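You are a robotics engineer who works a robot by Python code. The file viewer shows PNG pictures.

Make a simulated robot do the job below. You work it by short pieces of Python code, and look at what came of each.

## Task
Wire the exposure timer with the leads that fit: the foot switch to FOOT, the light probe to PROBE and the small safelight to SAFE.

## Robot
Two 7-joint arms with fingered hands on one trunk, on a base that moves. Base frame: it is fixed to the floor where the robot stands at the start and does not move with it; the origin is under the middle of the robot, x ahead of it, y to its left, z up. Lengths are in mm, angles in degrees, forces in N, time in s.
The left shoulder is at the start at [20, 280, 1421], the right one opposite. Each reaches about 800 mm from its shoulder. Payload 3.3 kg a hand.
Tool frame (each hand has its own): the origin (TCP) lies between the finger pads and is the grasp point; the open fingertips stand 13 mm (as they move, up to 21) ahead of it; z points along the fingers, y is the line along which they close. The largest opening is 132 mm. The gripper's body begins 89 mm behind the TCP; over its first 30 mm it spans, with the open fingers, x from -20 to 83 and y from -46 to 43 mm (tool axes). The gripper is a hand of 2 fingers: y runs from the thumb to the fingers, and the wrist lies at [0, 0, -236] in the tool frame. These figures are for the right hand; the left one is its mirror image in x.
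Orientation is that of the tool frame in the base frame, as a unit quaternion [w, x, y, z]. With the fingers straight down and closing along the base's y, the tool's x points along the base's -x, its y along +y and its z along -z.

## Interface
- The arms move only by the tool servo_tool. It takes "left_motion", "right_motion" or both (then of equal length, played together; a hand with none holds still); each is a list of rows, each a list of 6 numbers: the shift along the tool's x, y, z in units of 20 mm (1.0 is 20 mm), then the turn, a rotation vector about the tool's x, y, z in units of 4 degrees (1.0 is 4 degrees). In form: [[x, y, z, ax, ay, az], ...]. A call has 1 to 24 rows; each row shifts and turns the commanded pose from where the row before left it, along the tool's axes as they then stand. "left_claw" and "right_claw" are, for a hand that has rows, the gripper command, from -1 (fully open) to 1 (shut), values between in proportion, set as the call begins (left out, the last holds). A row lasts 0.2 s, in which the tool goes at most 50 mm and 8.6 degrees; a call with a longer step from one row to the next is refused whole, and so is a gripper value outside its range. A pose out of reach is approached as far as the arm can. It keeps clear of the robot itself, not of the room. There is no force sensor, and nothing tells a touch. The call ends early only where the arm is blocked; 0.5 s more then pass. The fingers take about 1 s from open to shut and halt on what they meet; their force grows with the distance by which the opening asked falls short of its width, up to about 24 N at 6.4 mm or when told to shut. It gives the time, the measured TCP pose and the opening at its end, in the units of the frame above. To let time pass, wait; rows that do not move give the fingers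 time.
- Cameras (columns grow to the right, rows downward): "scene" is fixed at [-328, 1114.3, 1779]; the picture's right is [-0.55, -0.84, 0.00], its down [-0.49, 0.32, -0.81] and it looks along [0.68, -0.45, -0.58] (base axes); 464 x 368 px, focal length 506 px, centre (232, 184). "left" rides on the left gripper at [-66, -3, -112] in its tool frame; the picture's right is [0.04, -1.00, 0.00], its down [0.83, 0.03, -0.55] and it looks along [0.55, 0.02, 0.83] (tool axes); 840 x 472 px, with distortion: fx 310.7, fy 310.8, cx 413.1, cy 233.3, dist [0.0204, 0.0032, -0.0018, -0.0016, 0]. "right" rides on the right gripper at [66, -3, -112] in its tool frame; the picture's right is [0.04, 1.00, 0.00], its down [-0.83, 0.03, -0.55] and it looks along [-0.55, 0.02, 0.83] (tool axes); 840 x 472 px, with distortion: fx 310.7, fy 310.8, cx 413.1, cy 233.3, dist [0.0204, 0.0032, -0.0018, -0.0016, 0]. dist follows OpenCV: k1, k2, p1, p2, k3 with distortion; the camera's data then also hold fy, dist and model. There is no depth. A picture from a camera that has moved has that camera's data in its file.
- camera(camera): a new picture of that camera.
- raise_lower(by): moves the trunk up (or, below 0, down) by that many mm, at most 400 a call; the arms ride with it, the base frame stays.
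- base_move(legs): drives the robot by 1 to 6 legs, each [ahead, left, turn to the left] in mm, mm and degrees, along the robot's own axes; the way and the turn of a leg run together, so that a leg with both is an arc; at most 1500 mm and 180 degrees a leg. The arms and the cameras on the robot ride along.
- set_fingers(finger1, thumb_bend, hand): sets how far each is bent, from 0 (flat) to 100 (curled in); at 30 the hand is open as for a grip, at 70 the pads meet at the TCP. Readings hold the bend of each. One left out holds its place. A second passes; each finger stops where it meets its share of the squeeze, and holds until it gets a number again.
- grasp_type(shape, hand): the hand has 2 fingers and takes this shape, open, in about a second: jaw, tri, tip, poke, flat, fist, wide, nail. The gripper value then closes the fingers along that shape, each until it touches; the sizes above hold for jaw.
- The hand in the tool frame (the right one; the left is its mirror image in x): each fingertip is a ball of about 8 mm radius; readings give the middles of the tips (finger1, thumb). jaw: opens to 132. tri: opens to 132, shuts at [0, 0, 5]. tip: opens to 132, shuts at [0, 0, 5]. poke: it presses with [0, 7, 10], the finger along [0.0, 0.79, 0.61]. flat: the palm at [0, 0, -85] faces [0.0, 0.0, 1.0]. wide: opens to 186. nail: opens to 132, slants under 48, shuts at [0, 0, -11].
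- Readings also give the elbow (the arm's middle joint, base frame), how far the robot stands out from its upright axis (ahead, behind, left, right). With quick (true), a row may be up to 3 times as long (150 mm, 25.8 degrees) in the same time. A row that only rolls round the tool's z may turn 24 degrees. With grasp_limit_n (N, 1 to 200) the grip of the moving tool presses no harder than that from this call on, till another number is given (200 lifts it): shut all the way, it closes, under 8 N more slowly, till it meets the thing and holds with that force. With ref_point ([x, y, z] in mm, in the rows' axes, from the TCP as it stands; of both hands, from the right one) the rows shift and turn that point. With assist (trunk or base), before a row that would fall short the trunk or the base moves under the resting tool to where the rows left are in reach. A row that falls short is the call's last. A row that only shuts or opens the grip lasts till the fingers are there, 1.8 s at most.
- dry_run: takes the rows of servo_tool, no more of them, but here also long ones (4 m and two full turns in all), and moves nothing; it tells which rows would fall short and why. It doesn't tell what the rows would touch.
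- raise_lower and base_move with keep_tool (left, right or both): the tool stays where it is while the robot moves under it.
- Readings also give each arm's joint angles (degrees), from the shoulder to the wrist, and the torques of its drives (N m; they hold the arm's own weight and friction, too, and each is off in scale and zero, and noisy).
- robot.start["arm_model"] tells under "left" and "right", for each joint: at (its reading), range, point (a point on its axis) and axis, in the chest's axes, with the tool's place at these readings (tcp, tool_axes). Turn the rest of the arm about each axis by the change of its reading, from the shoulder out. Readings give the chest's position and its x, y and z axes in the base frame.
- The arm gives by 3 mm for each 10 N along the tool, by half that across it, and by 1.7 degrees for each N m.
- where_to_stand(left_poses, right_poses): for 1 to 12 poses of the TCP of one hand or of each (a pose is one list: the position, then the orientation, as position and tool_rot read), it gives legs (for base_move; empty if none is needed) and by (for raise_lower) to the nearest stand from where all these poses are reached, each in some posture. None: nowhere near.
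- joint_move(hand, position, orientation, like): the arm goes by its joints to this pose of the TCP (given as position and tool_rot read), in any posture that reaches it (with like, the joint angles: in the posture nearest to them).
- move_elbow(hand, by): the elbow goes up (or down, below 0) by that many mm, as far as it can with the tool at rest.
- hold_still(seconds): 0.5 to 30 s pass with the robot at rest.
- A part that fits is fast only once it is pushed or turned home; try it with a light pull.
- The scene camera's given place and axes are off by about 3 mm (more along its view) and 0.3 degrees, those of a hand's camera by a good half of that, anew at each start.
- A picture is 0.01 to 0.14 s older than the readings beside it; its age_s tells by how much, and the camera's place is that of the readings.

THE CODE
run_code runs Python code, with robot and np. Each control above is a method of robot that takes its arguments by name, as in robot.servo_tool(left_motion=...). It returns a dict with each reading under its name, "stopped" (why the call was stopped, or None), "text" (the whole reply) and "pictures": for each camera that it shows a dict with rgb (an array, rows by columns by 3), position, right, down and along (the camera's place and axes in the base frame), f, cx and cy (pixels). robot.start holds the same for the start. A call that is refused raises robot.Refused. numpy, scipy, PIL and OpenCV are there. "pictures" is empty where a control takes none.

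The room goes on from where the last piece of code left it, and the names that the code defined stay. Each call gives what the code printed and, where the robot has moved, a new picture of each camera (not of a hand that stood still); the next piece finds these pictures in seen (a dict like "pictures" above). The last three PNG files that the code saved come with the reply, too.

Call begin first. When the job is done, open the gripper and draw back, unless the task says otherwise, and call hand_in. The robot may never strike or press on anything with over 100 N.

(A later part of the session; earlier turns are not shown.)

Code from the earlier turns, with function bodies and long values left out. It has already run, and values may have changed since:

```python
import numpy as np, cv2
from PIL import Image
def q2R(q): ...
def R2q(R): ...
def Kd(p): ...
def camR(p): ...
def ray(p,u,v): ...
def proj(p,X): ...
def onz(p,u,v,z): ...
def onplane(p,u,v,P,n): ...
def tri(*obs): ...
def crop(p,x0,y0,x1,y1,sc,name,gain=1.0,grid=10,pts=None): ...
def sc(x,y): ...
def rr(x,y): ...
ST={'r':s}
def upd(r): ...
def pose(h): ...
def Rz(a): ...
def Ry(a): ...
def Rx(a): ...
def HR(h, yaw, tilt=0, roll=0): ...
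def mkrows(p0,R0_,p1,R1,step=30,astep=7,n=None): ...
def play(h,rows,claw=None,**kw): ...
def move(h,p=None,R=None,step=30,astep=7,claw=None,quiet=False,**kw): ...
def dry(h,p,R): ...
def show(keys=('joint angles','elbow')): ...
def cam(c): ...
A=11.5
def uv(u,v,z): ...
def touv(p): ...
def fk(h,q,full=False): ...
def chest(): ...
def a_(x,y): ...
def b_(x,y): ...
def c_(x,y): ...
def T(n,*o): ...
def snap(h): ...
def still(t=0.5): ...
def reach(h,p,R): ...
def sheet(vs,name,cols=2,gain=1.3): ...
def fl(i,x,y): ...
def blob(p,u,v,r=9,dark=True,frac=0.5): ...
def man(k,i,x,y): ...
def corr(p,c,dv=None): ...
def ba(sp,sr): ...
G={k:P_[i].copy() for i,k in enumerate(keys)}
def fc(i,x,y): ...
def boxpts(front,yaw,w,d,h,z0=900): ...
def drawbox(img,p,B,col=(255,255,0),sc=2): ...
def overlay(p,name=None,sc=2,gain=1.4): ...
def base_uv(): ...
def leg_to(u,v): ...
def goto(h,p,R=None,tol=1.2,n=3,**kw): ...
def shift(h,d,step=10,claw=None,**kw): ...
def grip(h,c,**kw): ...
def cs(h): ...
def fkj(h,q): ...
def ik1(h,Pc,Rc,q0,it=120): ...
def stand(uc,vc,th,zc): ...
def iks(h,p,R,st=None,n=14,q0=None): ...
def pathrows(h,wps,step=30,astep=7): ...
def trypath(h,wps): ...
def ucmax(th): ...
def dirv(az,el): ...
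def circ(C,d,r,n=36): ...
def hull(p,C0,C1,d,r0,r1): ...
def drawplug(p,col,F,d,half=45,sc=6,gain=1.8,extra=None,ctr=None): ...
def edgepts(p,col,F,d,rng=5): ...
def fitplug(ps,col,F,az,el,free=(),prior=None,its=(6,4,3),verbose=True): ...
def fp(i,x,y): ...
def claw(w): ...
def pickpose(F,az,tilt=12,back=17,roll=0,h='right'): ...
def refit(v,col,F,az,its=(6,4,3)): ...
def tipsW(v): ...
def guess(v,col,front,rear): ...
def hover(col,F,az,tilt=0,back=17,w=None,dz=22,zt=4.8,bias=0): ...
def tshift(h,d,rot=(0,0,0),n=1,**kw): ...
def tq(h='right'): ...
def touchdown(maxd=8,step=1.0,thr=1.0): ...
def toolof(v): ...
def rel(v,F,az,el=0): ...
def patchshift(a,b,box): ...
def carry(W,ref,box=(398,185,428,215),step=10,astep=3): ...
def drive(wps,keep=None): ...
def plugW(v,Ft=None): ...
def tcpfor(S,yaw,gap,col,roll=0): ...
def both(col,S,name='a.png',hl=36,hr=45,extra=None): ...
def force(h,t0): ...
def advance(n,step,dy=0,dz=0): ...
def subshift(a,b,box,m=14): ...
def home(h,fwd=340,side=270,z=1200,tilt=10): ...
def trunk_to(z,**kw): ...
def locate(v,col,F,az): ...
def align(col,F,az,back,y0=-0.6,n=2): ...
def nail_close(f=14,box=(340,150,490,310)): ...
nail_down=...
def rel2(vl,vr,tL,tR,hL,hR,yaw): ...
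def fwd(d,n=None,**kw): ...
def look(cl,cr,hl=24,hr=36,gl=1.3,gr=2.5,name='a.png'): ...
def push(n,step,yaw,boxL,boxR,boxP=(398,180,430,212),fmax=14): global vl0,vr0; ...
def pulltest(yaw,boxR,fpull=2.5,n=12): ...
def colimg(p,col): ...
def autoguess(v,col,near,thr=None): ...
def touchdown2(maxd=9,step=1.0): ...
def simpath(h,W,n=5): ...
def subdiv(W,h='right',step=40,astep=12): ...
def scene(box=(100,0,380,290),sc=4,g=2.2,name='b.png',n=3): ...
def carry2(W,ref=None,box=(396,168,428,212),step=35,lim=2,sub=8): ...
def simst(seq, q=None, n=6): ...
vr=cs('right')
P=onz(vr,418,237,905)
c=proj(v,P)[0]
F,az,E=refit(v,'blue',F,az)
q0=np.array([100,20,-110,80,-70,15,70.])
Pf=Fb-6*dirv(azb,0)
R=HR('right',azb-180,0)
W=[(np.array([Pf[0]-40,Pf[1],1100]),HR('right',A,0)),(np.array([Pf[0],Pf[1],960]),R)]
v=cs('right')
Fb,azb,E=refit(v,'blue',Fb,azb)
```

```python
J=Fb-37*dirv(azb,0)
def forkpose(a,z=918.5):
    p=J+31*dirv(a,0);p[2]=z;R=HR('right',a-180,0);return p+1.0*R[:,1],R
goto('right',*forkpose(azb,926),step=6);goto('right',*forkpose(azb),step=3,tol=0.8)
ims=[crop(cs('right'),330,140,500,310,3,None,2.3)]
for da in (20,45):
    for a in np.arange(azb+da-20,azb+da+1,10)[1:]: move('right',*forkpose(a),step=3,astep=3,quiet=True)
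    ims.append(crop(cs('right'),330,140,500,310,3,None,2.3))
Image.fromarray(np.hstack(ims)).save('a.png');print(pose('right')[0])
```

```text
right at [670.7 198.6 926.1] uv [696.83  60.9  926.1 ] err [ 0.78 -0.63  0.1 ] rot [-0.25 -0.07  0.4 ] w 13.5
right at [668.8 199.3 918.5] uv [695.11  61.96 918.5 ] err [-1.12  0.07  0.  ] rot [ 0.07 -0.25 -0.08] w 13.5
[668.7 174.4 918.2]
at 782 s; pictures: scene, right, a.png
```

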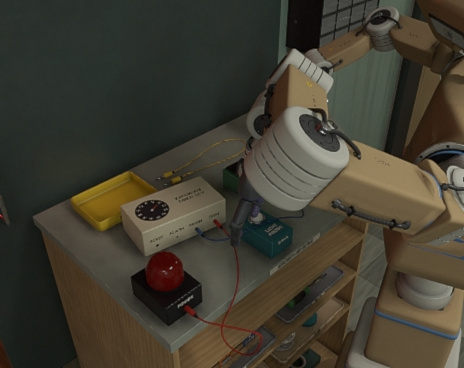

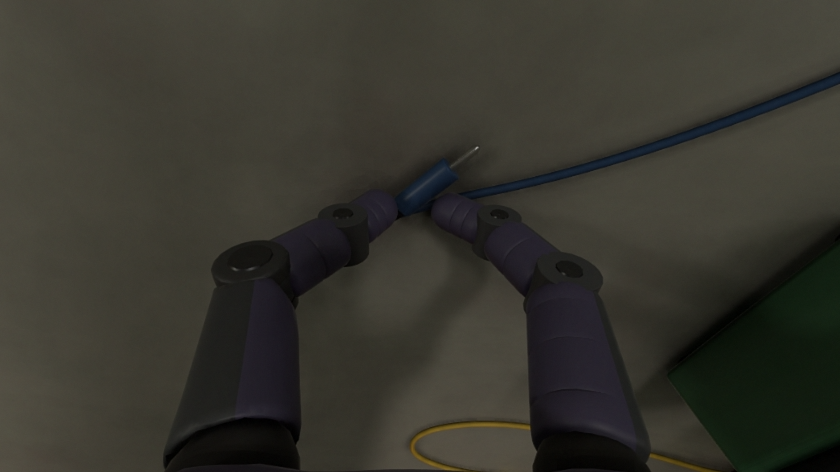

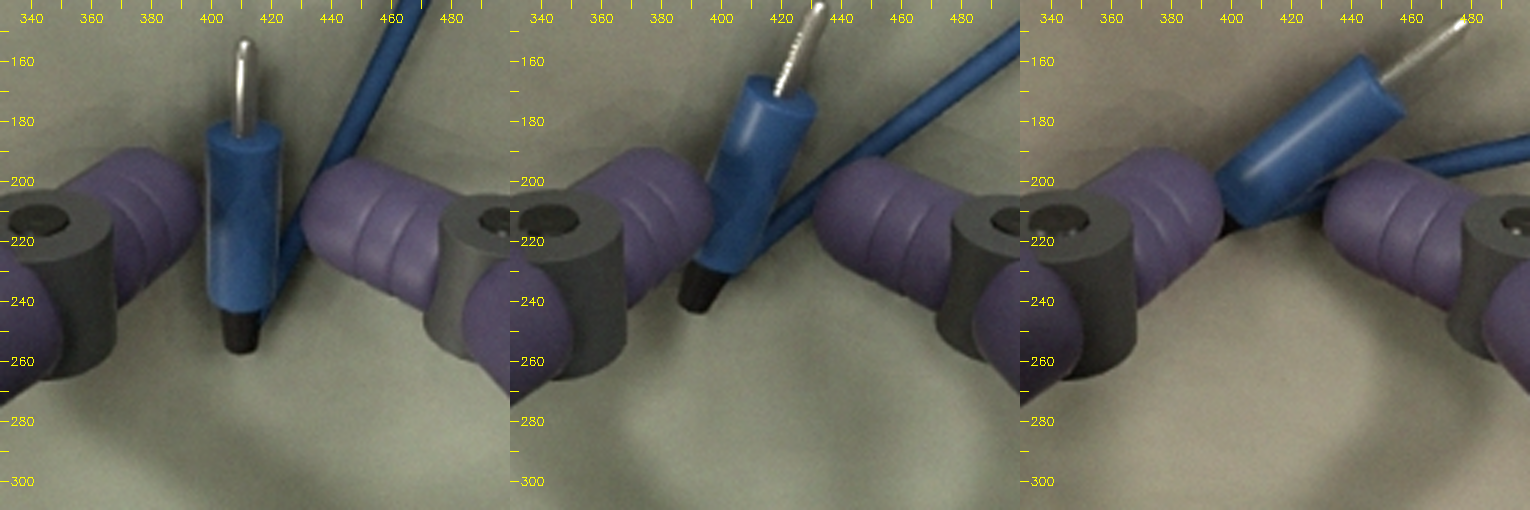

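```python
shift('right',[0,0,22],step=6)
v=cs('right')
Fg=Fb+np.array([-8,-15,0]);
try:
    Fb,azb,E=locate(v,'blue',Fg,azb)
except Exception as e: print(e)
Image.fromarray(drawplug(v,'blue',Fb,dirv(azb,0),90,5,extra=[E])).save('a.png')
```

```text
right shift asked [ 0.  0. 22.] got [ 0.   0.6 22. ] at [668.7 175.  940.2] w 13.5
blue F [648.15 182.18 904.74] uv [671.46  49.3  904.74] az 155.8 el -0.0 [] medres 0.11 [92]
at 784 s; pictures: scene, right, a.png
```

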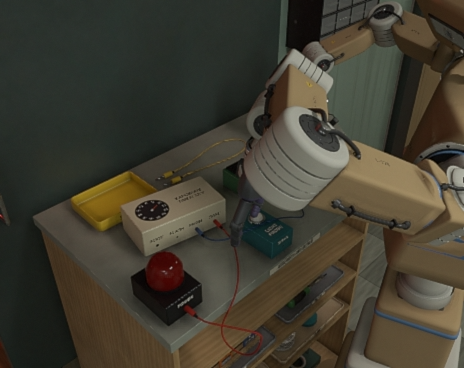

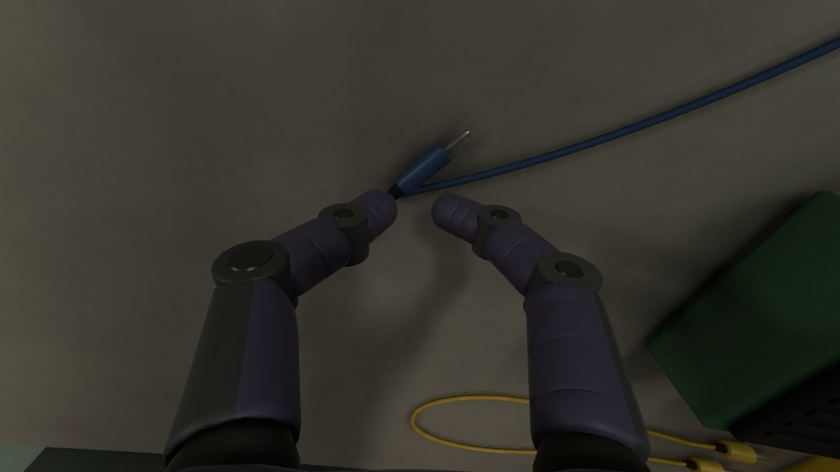

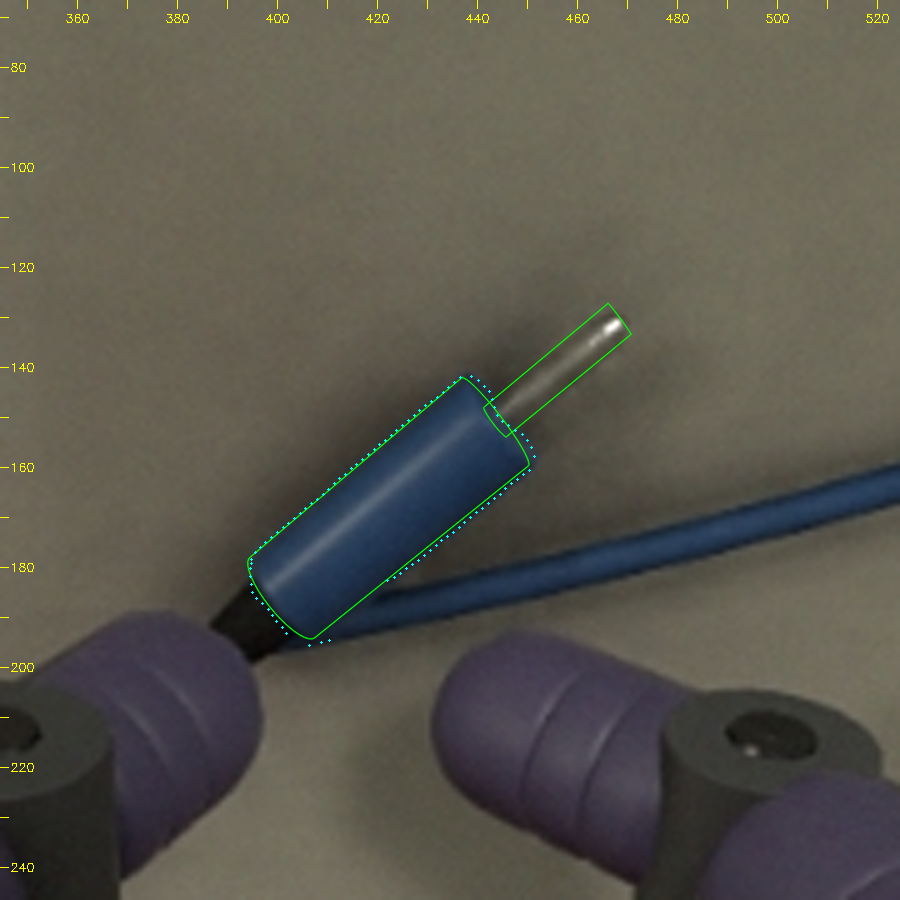

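```python
J=Fb-37*dirv(azb,0)
def forkpose(a,z=917):
    p=J+28*dirv(a,0);p[2]=z;R=HR('right',a-180,0);return p+0.8*R[:,1],R
goto('right',*forkpose(azb,935),step=6);grip('right',claw(16));goto('right',*forkpose(azb,923),step=6);goto('right',*forkpose(azb),step=3,tol=0.8)
ims=[crop(cs('right'),330,140,500,310,3,None,2.3)]
grip('right',1,grasp_limit_n=6)
ims.append(crop(cs('right'),330,140,500,310,3,None,2.3))
for da in (20,40):
    for a in np.arange(azb+da-20,azb+da+1,10)[1:]: move('right',*forkpose(a),step=3,astep=3,quiet=True)
    ims.append(crop(cs('right'),330,140,500,310,3,None,2.3))
Image.fromarray(np.hstack(ims)).save('a.png');print(pose('right')[0],ST['r']['right_width'])
```

```text
right at [656.8 179.3 934.6] uv [679.36  44.76 934.6 ] err [ 0.12  0.08 -0.4 ] rot [-0.29  0.3   0.32] w 13.5
width 15.0 [[0.4, 16.4, 5.0], [-0.2, -16.1, 4.1]] [65.0, 65.0]
right at [657.3 178.9 922.5] uv [679.77  44.26 922.5 ] err [ 0.62 -0.32 -0.5 ] rot [ 0.27  0.18 -0.13] w 15.2
right at [655.9 179.1 917.1] uv [678.44  44.74 917.1 ] err [-0.78 -0.12  0.1 ] rot [ 0.04 -0.36 -0.27] w 15.5
width 0.3 [[0.2, 9.9, 6.0], [-0.9, -8.4, 5.0]] [69.0, 70.0]
[654.6 159.3 917. ] 0.3
at 793 s; pictures: scene, right
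```

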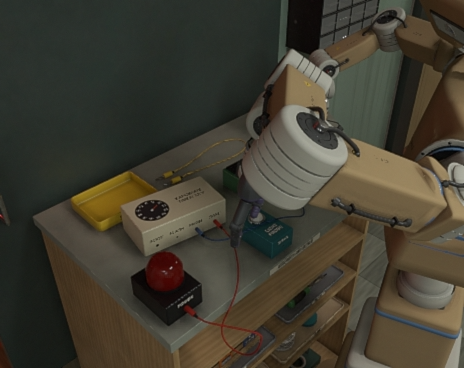

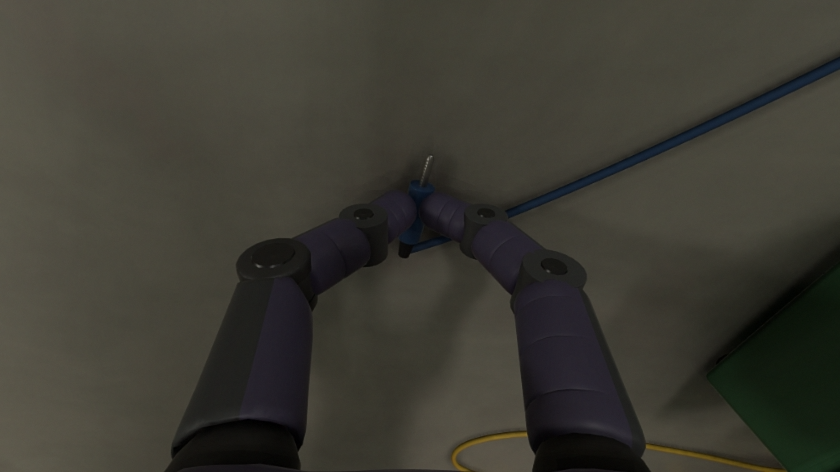

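```python
ims=[]
a0=azb+40
for a1 in (azb+80,azb+120,azb+160):
    for a in np.arange(a0,a1+1,10)[1:]: move('right',*forkpose(a,916),step=3,astep=3,quiet=True)
    a0=a1;ims.append(crop(cs('right'),330,140,500,310,3,None,2.3));print(ST['r']['right_joint angles'],ST['r']['right_width'])
grip('right',claw(22));shift('right',[0,0,30],step=6)
ims.append(crop(cs('right'),330,110,500,280,3,None,2.3))
Image.fromarray(np.hstack(ims)).save('a.png')
```

```text
[92.1, 47.4, -124.7, 82.2, -56.8, 5.8, 11.6] 1.2
[90.8, 45.7, -124.8, 75.5, -56.2, 8.4, -31.7] 1.3
[90.6, 41.8, -126.9, 68.8, -54.9, 12.3, -73.2] 1.2
width 27.8 [[-0.1, 20.4, 3.4], [-0.4, -19.4, 4.9]] [63.0, 62.0]
right shift asked [ 0.  0. 30.] got [ 0.3  0.5 26.2] at [703.4 147.3 940.3] w 22.0
at 810 s; pictures: scene, right
```

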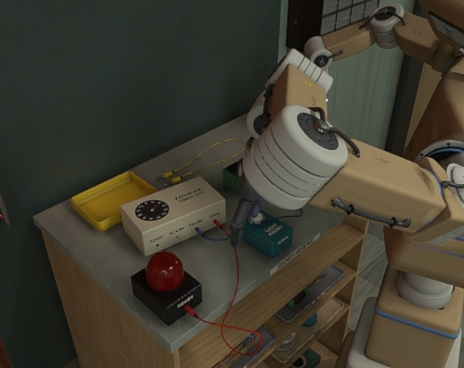

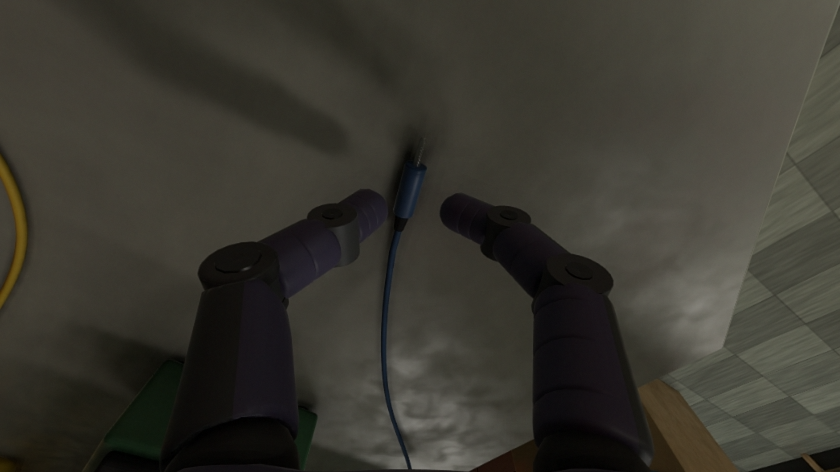

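```python
v=cs('right');F,az=guess(v,'blue',(417,168),(402,217));Fb,azb,E=refit(v,'blue',F,az)
shift('right',[0,0,50],step=15)
upd(robot.grasp_type(shape='nail',hand='right'));grip('right',claw(24))
Pt=Fb-17*dirv(azb,0);Pt[2]=965
W=[(Pt,HR('right',(azb+136)/2,0)),(Pt,HR('right',azb,0))]
if trypath('right',W): play('right',pathrows('right',W,step=20,astep=12))
print(ST['r']['right_joint angles'])
v=cs('right');Fb,azb,E=locate(v,'blue',Fb,azb)
Fb,azb,v,E=nail_down('blue',Fb,azb,back=17)
```

```text
blue F [709.38 142.02 904.73] uv [723.45  -2.26 904.73] az -55.9 el -0.0 [] medres 0.05 [91]
right shift asked [ 0.  0. 50.] got [ 0.9  0.5 50.3] at [704.3 147.8 990.6] w 22.0
width 23.7 [[0.4, 19.4, -11.6], [-0.4, -21.3, -12.3]] [69.0, 51.0]
every row is in reach
Traceback (most recent call last):
  File "code134", line 6, in <module>
    if trypath('right',W): play('right',pathrows('right',W,step=20,astep=12))
                           ~~~~^^^^^^^^^^^^^^^^^^^^^^^^^^^^^^^^^^^^^^^^^^^^^^
  File "code4", line 30, in play
    r=upd(robot.servo_tool(**a,**kw))
          ~~~~~~~~~~~~~~~~^^^^^^^^^^
Refused: row 1 steps farther than a row can; nothing moved
at 815 s; pictures: scene, right
```

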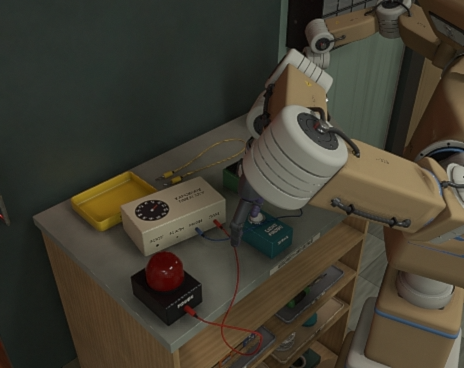

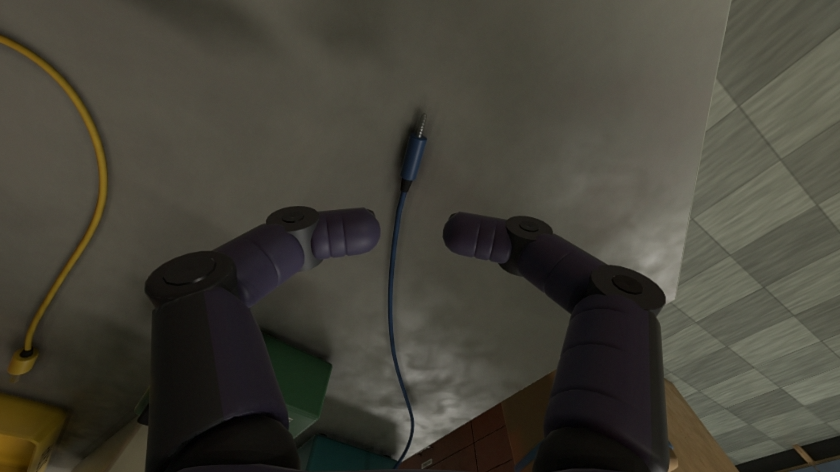

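```python
if trypath('right',W): play('right',pathrows('right',W,step=20,astep=8))
print(ST['r']['right_joint angles'])
v=cs('right');Fb,azb,E=locate(v,'blue',Fb,azb)
Fb,azb,v,E=nail_down('blue',Fb,azb,back=17)
```

```text
every row is in reach
[92.4, 45.9, -110.9, 72.3, -71.7, 7.6, 115.1]
blue F [708.27 140.42 904.72] uv [722.05  -3.61 904.72] az -56.7 el -0.0 [] medres 0.18 [87]
width 21.8 [[0.4, 17.6, -11.9], [-0.3, -17.7, -12.7]] [71.0, 54.0]
right at [698.1 154.8 911.4] uv [714.95  12.51 911.4 ] err [-0.84  0.17  0.5 ] rot [-0.1   0.05  0.15] w 22.6
blue F [708.69 139.78 904.75] uv [722.33  -4.32 904.75] az -55.6 el -0.0 [] medres 0.10 [97]
   grasp point in tool [-1.75 -0.78  7.15] yaw 0.9
blue F [709.72 140.12 904.76] uv [723.41  -4.19 904.76] az -55.6 el -0.0 [] medres 0.10 [100]
   grasp point in tool [-0.34 -0.25  5.54] yaw 0.3
blue F [707.38 140.01 904.76] uv [721.09  -3.83 904.76] az -55.9 el -0.0 [] medres 0.21 [104]
   grasp point in tool [-0.57 -0.19 -3.67] yaw 0.1
  z 901.0 [0.   0.03] [ 0.   -0.01] 22.6
  z 899.1 [0.   0.03] [ 0.04 -0.08] 22.6
  z 897.9 [-0.    0.02] [ 0.12 -0.18] 22.6
  z 898.0 [-0.01  0.02] [ 0.11 -0.27] 22.6
  z 895.9 [-0.02  0.03] [ 0.13 -0.29] 22.6
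  z 895.7 [-0.02  0.11] [ 0.14 -0.29] 22.3
  z 895.4 [-0.08  0.42] [ 0.23 -0.15] 22.5
  z 895.5 [0.27 0.34] [-0.   -0.26] 21.7
  z 895.5 [0.56 0.19] [-1.04 -0.61] 21.2
blue F [708.58 140.15 904.76] uv [722.3   -3.93 904.76] az -55.3 el -0.0 [] medres 0.18 [102]
FT (array([-19.07,  -0.26,  -7.27]), array([-1.  ,  0.01, -0.  ]))
at 830 s; pictures: scene, right, b.png
```

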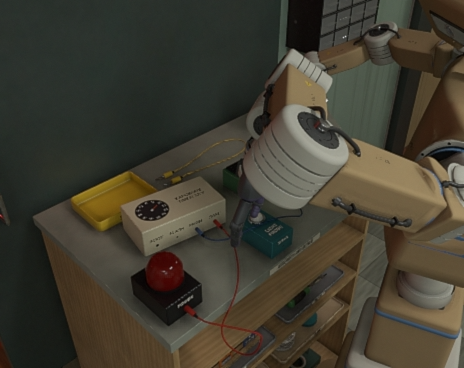

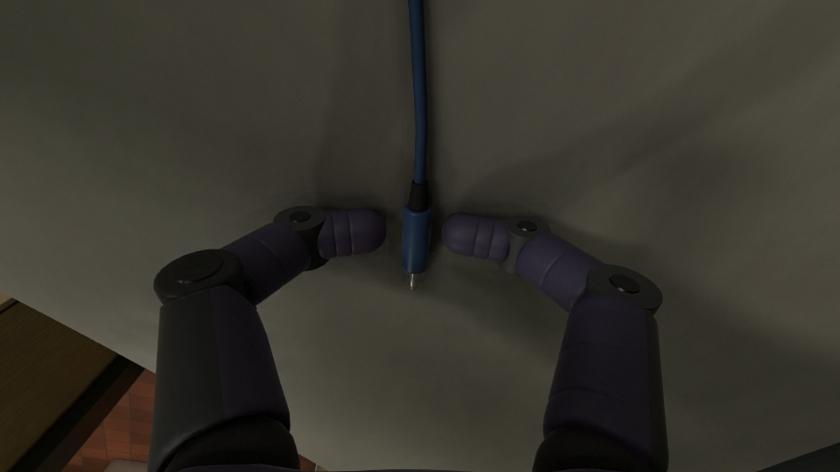

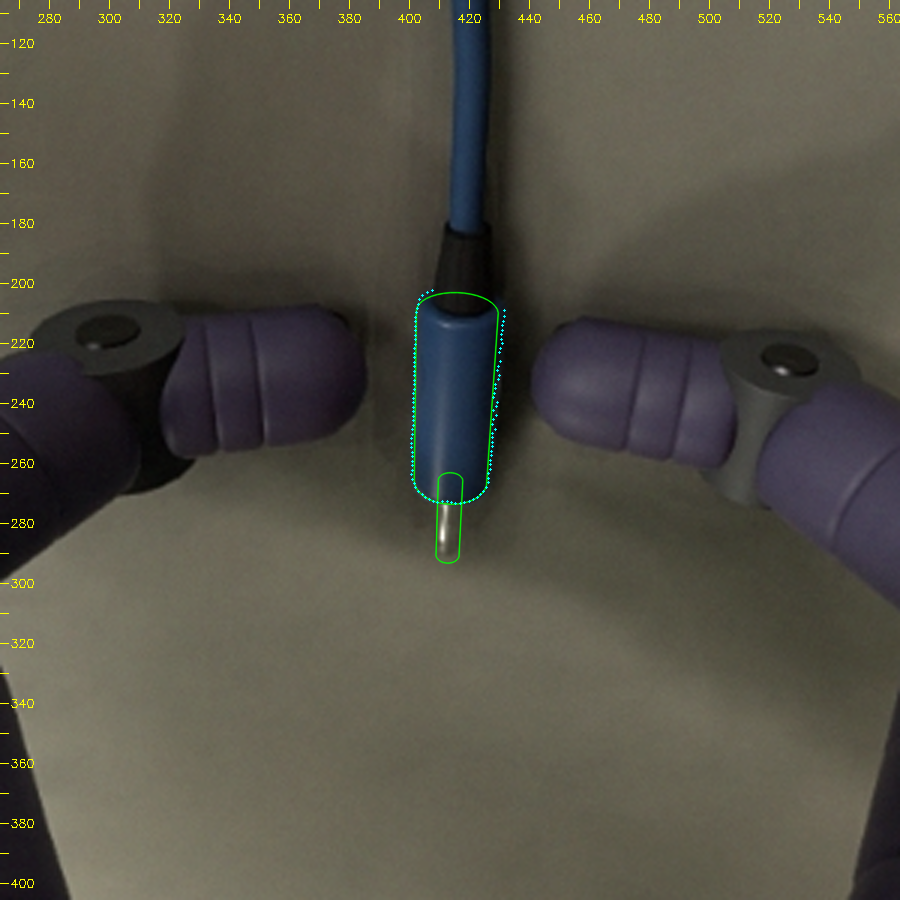

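```python
tshift('right',[0,0,-2.5]);v=cs('right');F,az,E=locate(v,'blue',Fb,azb);print(rel(v,F,az))
vb=nail_close(14)
```

```text
blue F [708.75 140.35 904.77] uv [722.5   -3.77 904.77] az -57.6 el -0.0 [] medres 0.21 [106]
(array([-18.79,  -0.83,  -7.2 ]), array([-1.  , -0.03, -0.  ]))
width 10.7 [[0.7, 12.2, -10.8], [-0.2, -13.0, -13.0]] [73.0, 58.0]
width 4.5 [[0.2, 9.9, -10.6], [0.3, -12.0, -12.2]] [74.0, 58.0]
at 832 s; pictures: scene, right, a.png
```

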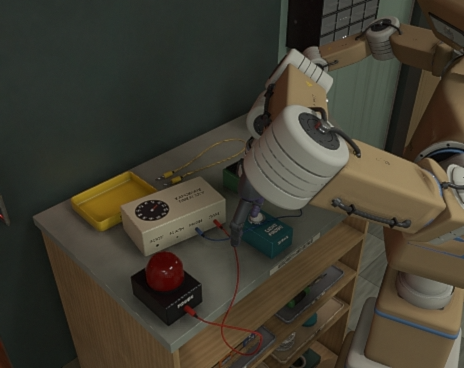

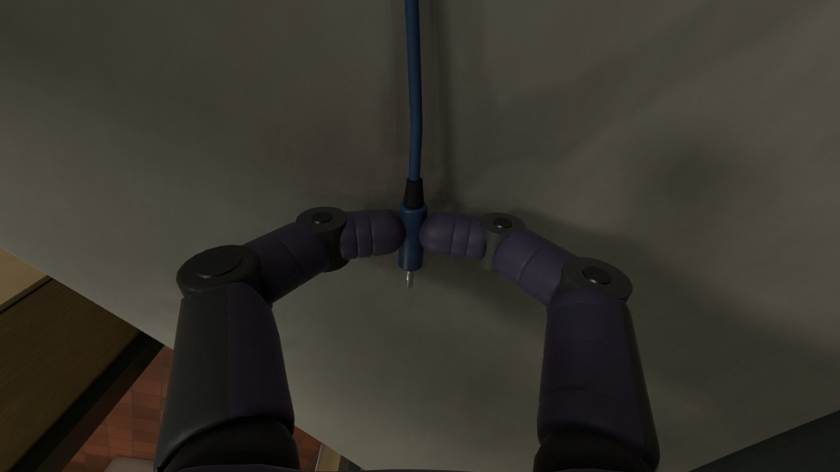

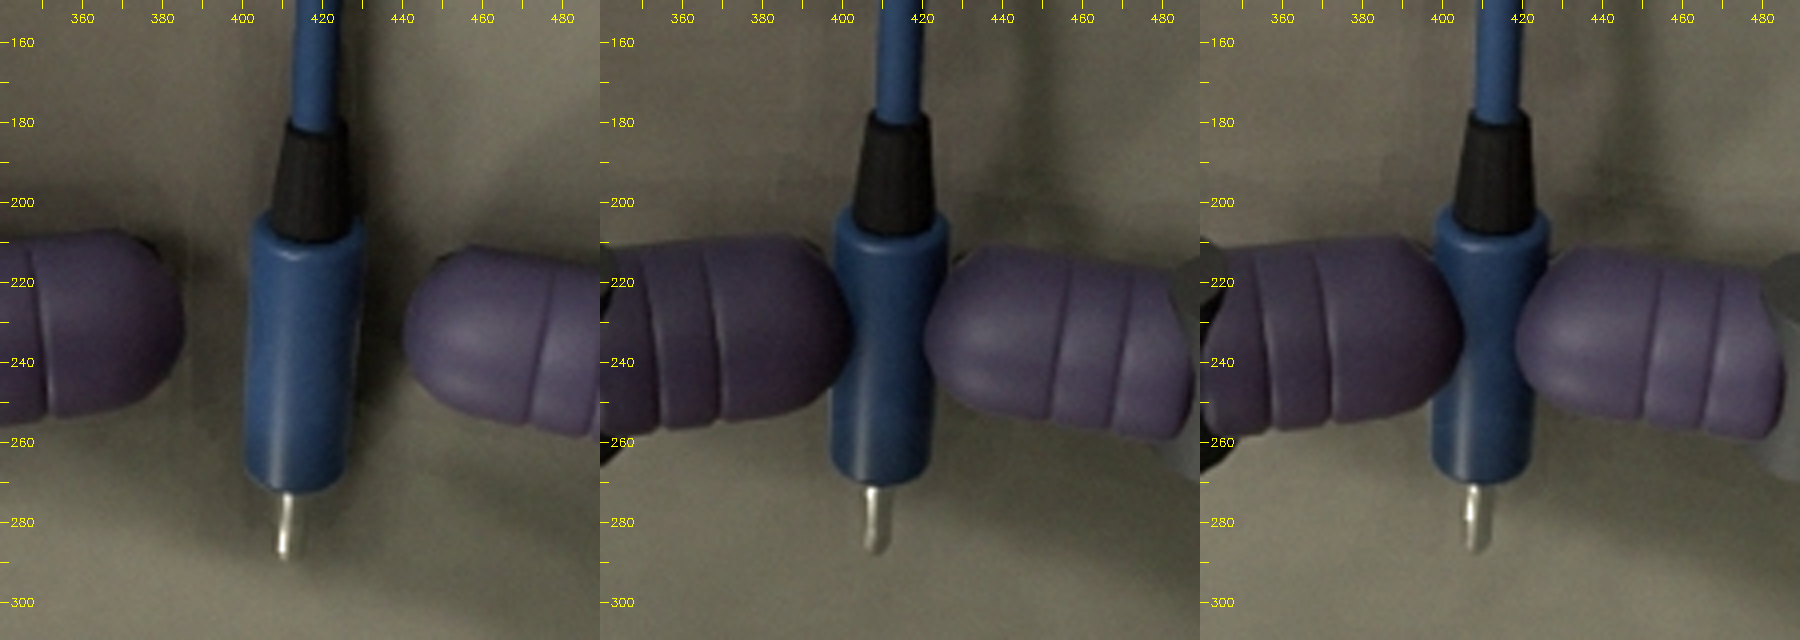

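```python
p,R=pose('right')
ok=carry2([(p+uv(-15,20,40),R),(uv(640,90,985),HR('right',A-30,0)),(uv(560,160,1000),HR('right',A,0))],step=45)
if ok:
    drive([(60,300,15),(50,420,0)],keep='right')
    trunk_to(1360,keep_tool='right');show()
scene((120,90,420,340),4,n=1)
```

```text
every row is in reach
[707.  22. 931.] rear 0 0 0.98 tip 0 -1 0.94 w 4.2 [  89.   44. -112.   73.  -67.    6.  118.]
[700.  30. 954.] rear 0 0 0.99 tip 0 0 1.0 w 4.2 [  92.   45. -111.   78.  -71.    5.  121.]
[685.  46. 959.] rear 0 0 1.0 tip 0 0 0.96 w 4.2 [  93.   45. -111.   84.  -72.    3.  118.]
[671.  62. 969.] rear 0 0 1.0 tip 0 0 0.97 w 4.2 [  94.   46. -110.   90.  -72.    2.  113.]
[656.  77. 976.] rear 0 0 0.99 tip 0 0 0.97 w 4.2 [  97.   44. -113.   94.  -71.    3.  110.]
[639.  89. 986.] rear 0 0 1.0 tip 0 0 0.97 w 4.2 [  98.   43. -112.   99.  -72.    3.  106.]
[615. 111. 989.] rear 0 0 1.0 tip 0 0 0.92 w 4.2 [  98.   41. -111.  106.  -73.    2.  104.]
[586. 139. 994.] rear 0 0 1.0 tip 0 0 0.96 w 4.2 [ 102.   36. -114.  112.  -70.    2.  104.]
[ 560.  160. 1000.] rear 0 0 1.0 tip 0 0 0.95 w 4.2 [ 102.   32. -113.  117.  -71.    2.  103.]
base [ 58.8  301.53  15.1 ] tool [ 559.79  158.27 1001.1 ] [102.3, 26.4, -118.0, 82.8, -68.5, 13.3, 71.7] 4.1 t 847.4
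base [ 50.71 419.31   0.1 ] tool [ 561.33  161.84 1000.8 ] [99.5, 12.1, -125.8, 52.6, -67.0, 27.3, 43.9] 3.8 t 852.9
left [239.5, 764.3, 1212.8] 69.9 [[131.8, 44.9, -103.2, 128.5, -83.6, 23.3, 82.7], [59.7, 917.1, 1504.5]]
right [518.3, 270.6, 1000.3] 3.8 [[95.3, 10.9, -127.7, 49.9, -63.1, 26.9, 44.4], [333.4, 176.2, 1368.9]]
[-34.0, 421.1, 11.7] [-29.9, 422.8, 1359.0] [0.0062, 0.0019, 1.0] [-643.0, 118.0] [561.0, 312.0, 533.0, 389.0] 854.2
at 854 s; pictures: scene, right, left, b.png
```

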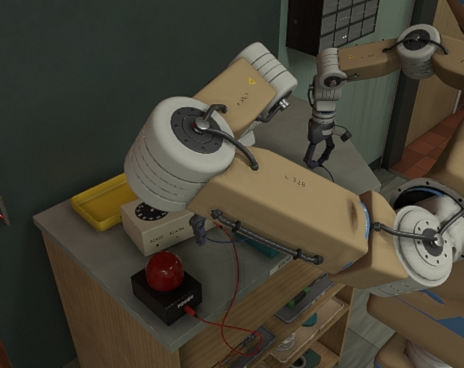

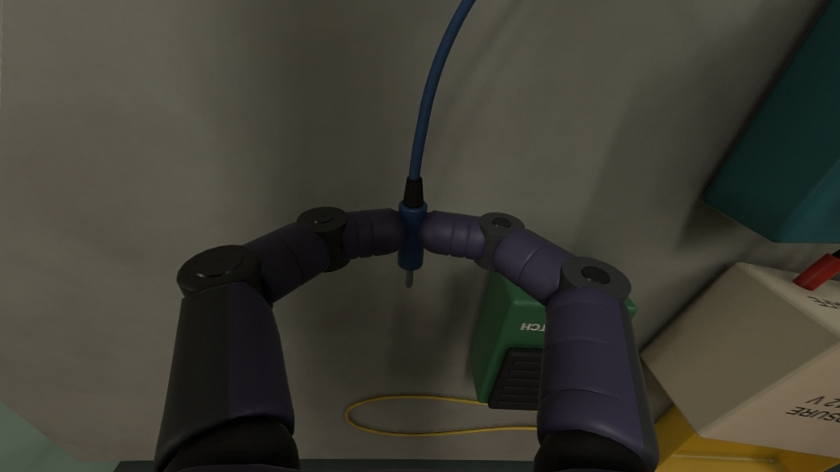

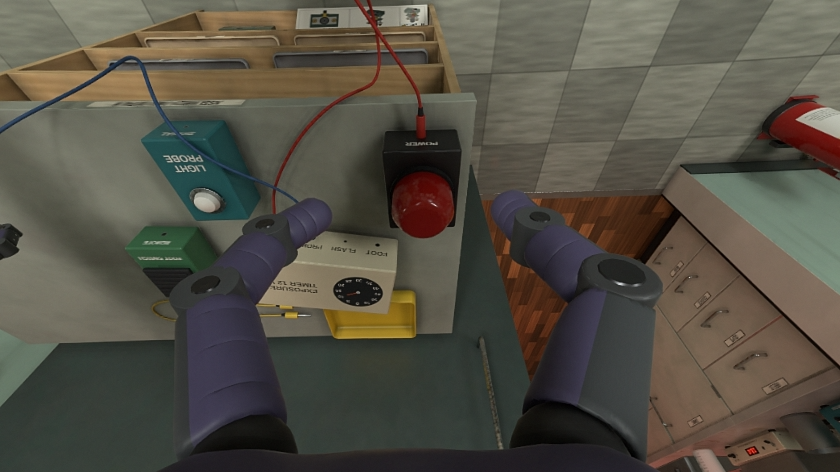

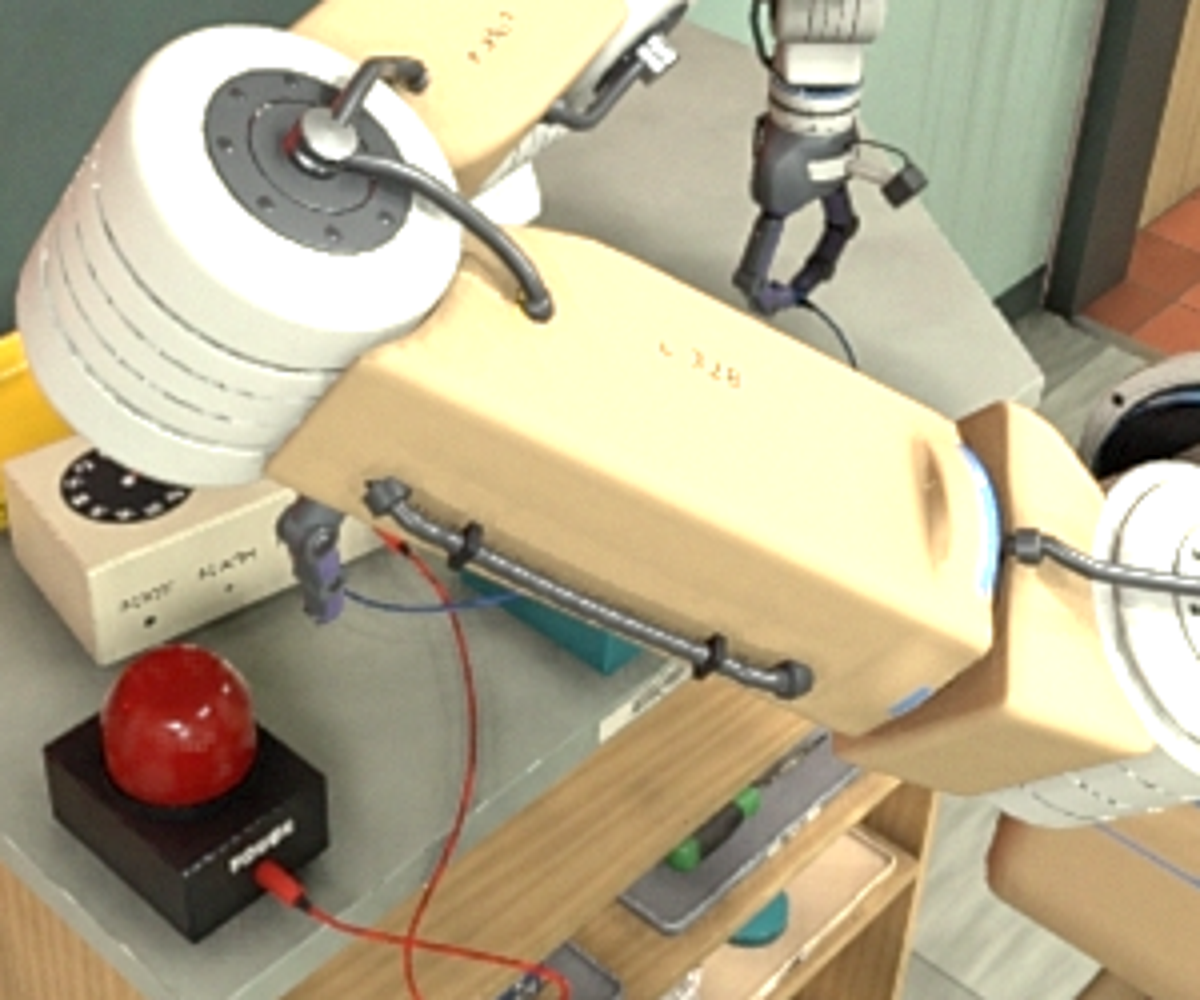

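```python
R=HR('right',A,0)
ok=carry2([(uv(470,200,1000),R),(uv(400,270,1000),R)],step=50);ims=[crop(cs('left'),0,0,420,260,2,None,1.2)]
drive([(50,560,0)],keep='right')
ok=ok and carry2([(uv(385,340,995),R),(uv(395,410,985),R)],step=50);ims.append(crop(cs('left'),0,0,420,260,2,None,1.2))
Image.fromarray(np.hstack(ims)).save('a.png');show()
```

```text
every row is in reach
[ 514.  182. 1001.] rear 0 0 0.99 tip 0 0 0.98 w 3.8 [  97.   19. -119.   73.  -65.   14.   56.]
[ 470.  199. 1000.] rear 0 0 1.0 tip 0 0 0.99 w 3.8 [  97.   23. -116.   89.  -67.    7.   66.]
[435. 234. 999.] rear 0 0 1.0 tip 0 0 0.99 w 3.8 [  96.   21. -112.   98.  -69.    2.   76.]
[400. 270. 999.] rear 0 0 0.95 tip 0 0 1.0 w 3.8 [  95.   16. -110.  104.  -71.   -0.   87.]
base [ 46.05 563.43   0.5 ] tool [400.49 272.63 999.9 ] [97.9, 41.4, -115.3, 111.7, -69.2, -2.4, 69.3] 3.8 t 865.8
every row is in reach
[392. 307. 997.] rear 0 0 0.99 tip 0 0 0.99 w 3.8 [  96.   36. -114.  113.  -70.   -4.   76.]
[385. 340. 996.] rear 0 0 0.99 tip 0 0 0.98 w 3.8 [  95.   30. -112.  113.  -71.   -4.   82.]
[390. 374. 990.] rear 0 0 0.99 tip 0 -2 0.69 w 3.8 [  93.   24. -110.  109.  -71.   -4.   84.]
[395. 411. 984.] rear 0 0 0.98 tip 2 -9 0.43 w 3.8 [  92.   17. -110.  103.  -71.   -3.   86.]
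left [209.7, 902.8, 1213.4] 69.9 [[131.7, 44.9, -103.1, 128.4, -83.7, 23.3, 82.5], [29.7, 1054.3, 1505.9]]
right [305.1, 481.6, 984.4] 3.8 [[91.7, 16.7, -109.7, 103.4, -70.8, -3.0, 86.1], [303.5, 290.8, 1357.1]]
[-67.2, 561.2, 12.0] [-60.3, 560.9, 1358.7] [0.0056, 0.002, 1.0] [-641.0, 120.0] [394.0, 312.0, 533.0, 397.0] 873.0
at 873 s; pictures: scene, right, left, a.png
```

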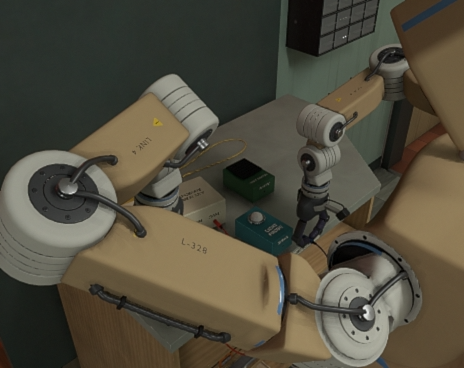

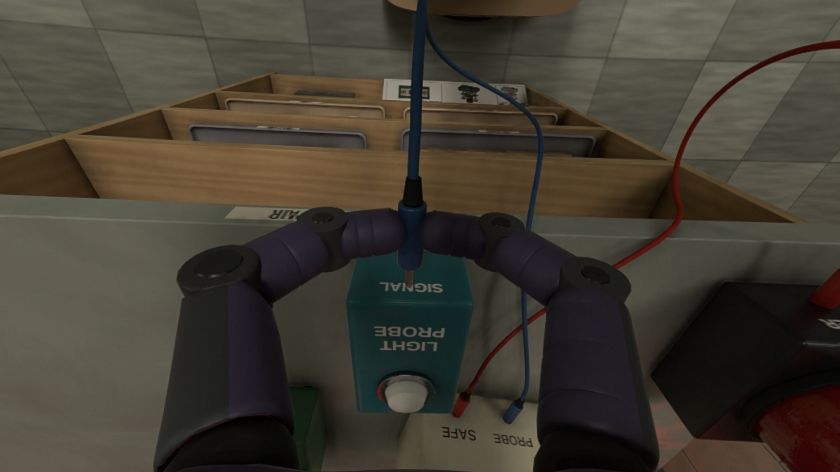

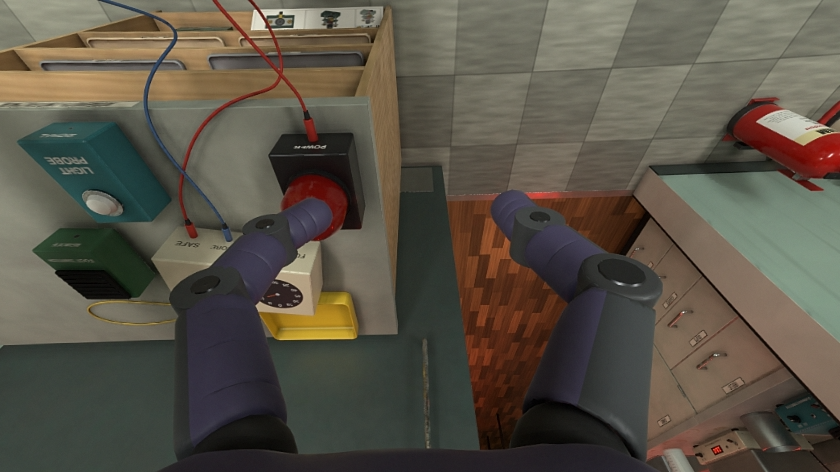

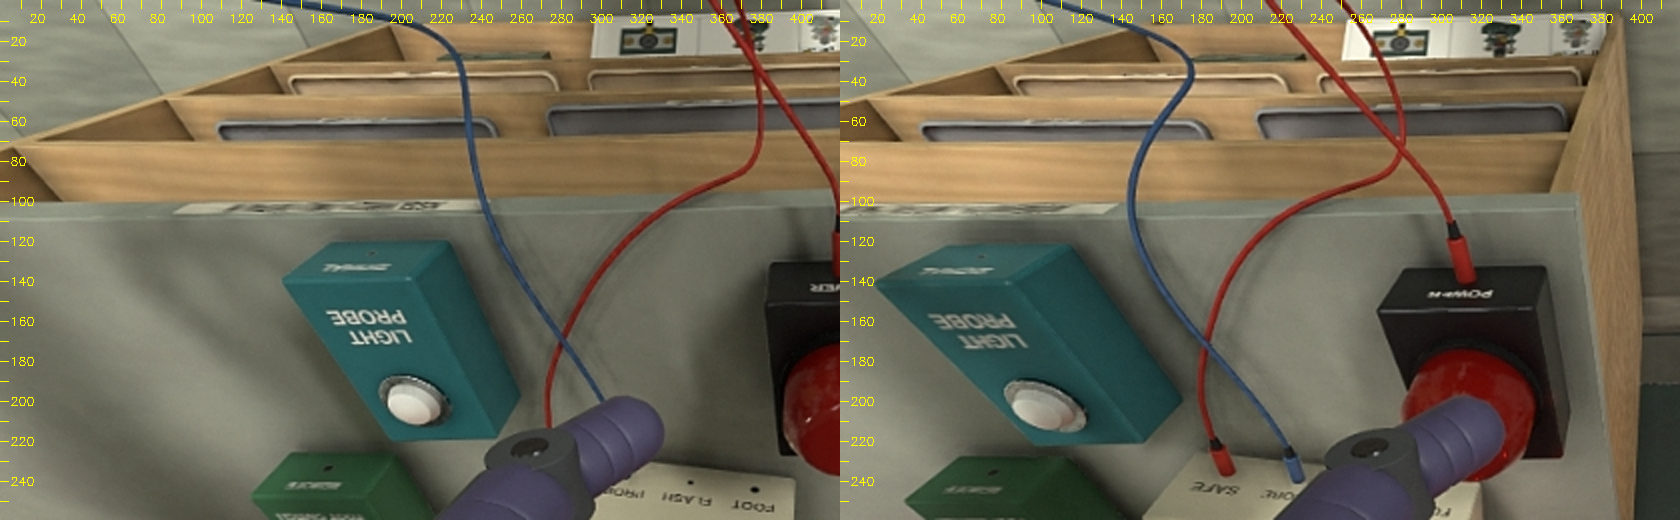

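```python
G['SIGNAL']=np.array([375.69,495.26,927.9]);FT=np.array([-17.0,-2.0,-7.5])
W=[(uv(420,640,1130),HR('left',A-50,30)),(uv(440,560,1060),HR('left',A-88,42)),(uv(445,535,1000),HR('left',A-88,42))]
if trypath('left',W): play('left',pathrows('left',W,step=20,astep=6))
print(ST['r']['text'][-300:] if 'short' in ST['r']['text'] else '');show()
p,R=tcpfor(G['SIGNAL'],A,14,'blue')
goto('right',p+[0,0,20],R,step=6);goto('right',p,R,step=4,tol=0.9)
grip('right',1,grasp_limit_n=200)
vl,vr=both('blue',G['SIGNAL'],hl=36,hr=45)
```

```text
every row is in reach

left [329.2, 613.2, 996.8] 69.9 [[84.0, 16.4, -113.8, 88.7, -24.2, 6.2, -15.8], [161.9, 952.0, 1319.3]]
right [305.5, 480.0, 984.5] 3.8 [[91.9, 16.8, -109.6, 103.7, -70.9, -3.0, 86.3], [306.1, 291.4, 1357.6]]
[-67.2, 561.2, 12.0] [-58.7, 560.3, 1358.4] [0.0064, 0.0013, 1.0] [-641.0, 120.0] [469.0, 312.0, 407.0, 399.0] 878.4
right at [331.1 488.9 940.3] uv [421.92 413.07 940.3 ] err [ 0.4   0.75 -0.1 ] rot [-0.02  0.23 -0.25] w 3.8
right at [330.8 488.  920.5] uv [421.45 412.25 920.5 ] err [ 0.1  -0.15  0.1 ] rot [ 0.02 -0.23  0.21] w 3.8
width 3.8 [[0.2, 9.9, -10.6], [0.7, -11.2, -12.0]] [74.0, 59.0]
tip-hole [-12.27  -0.7    0.87] dir az 11.8 el 0.2
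at 885 s; pictures: scene, right, left, a.png
```

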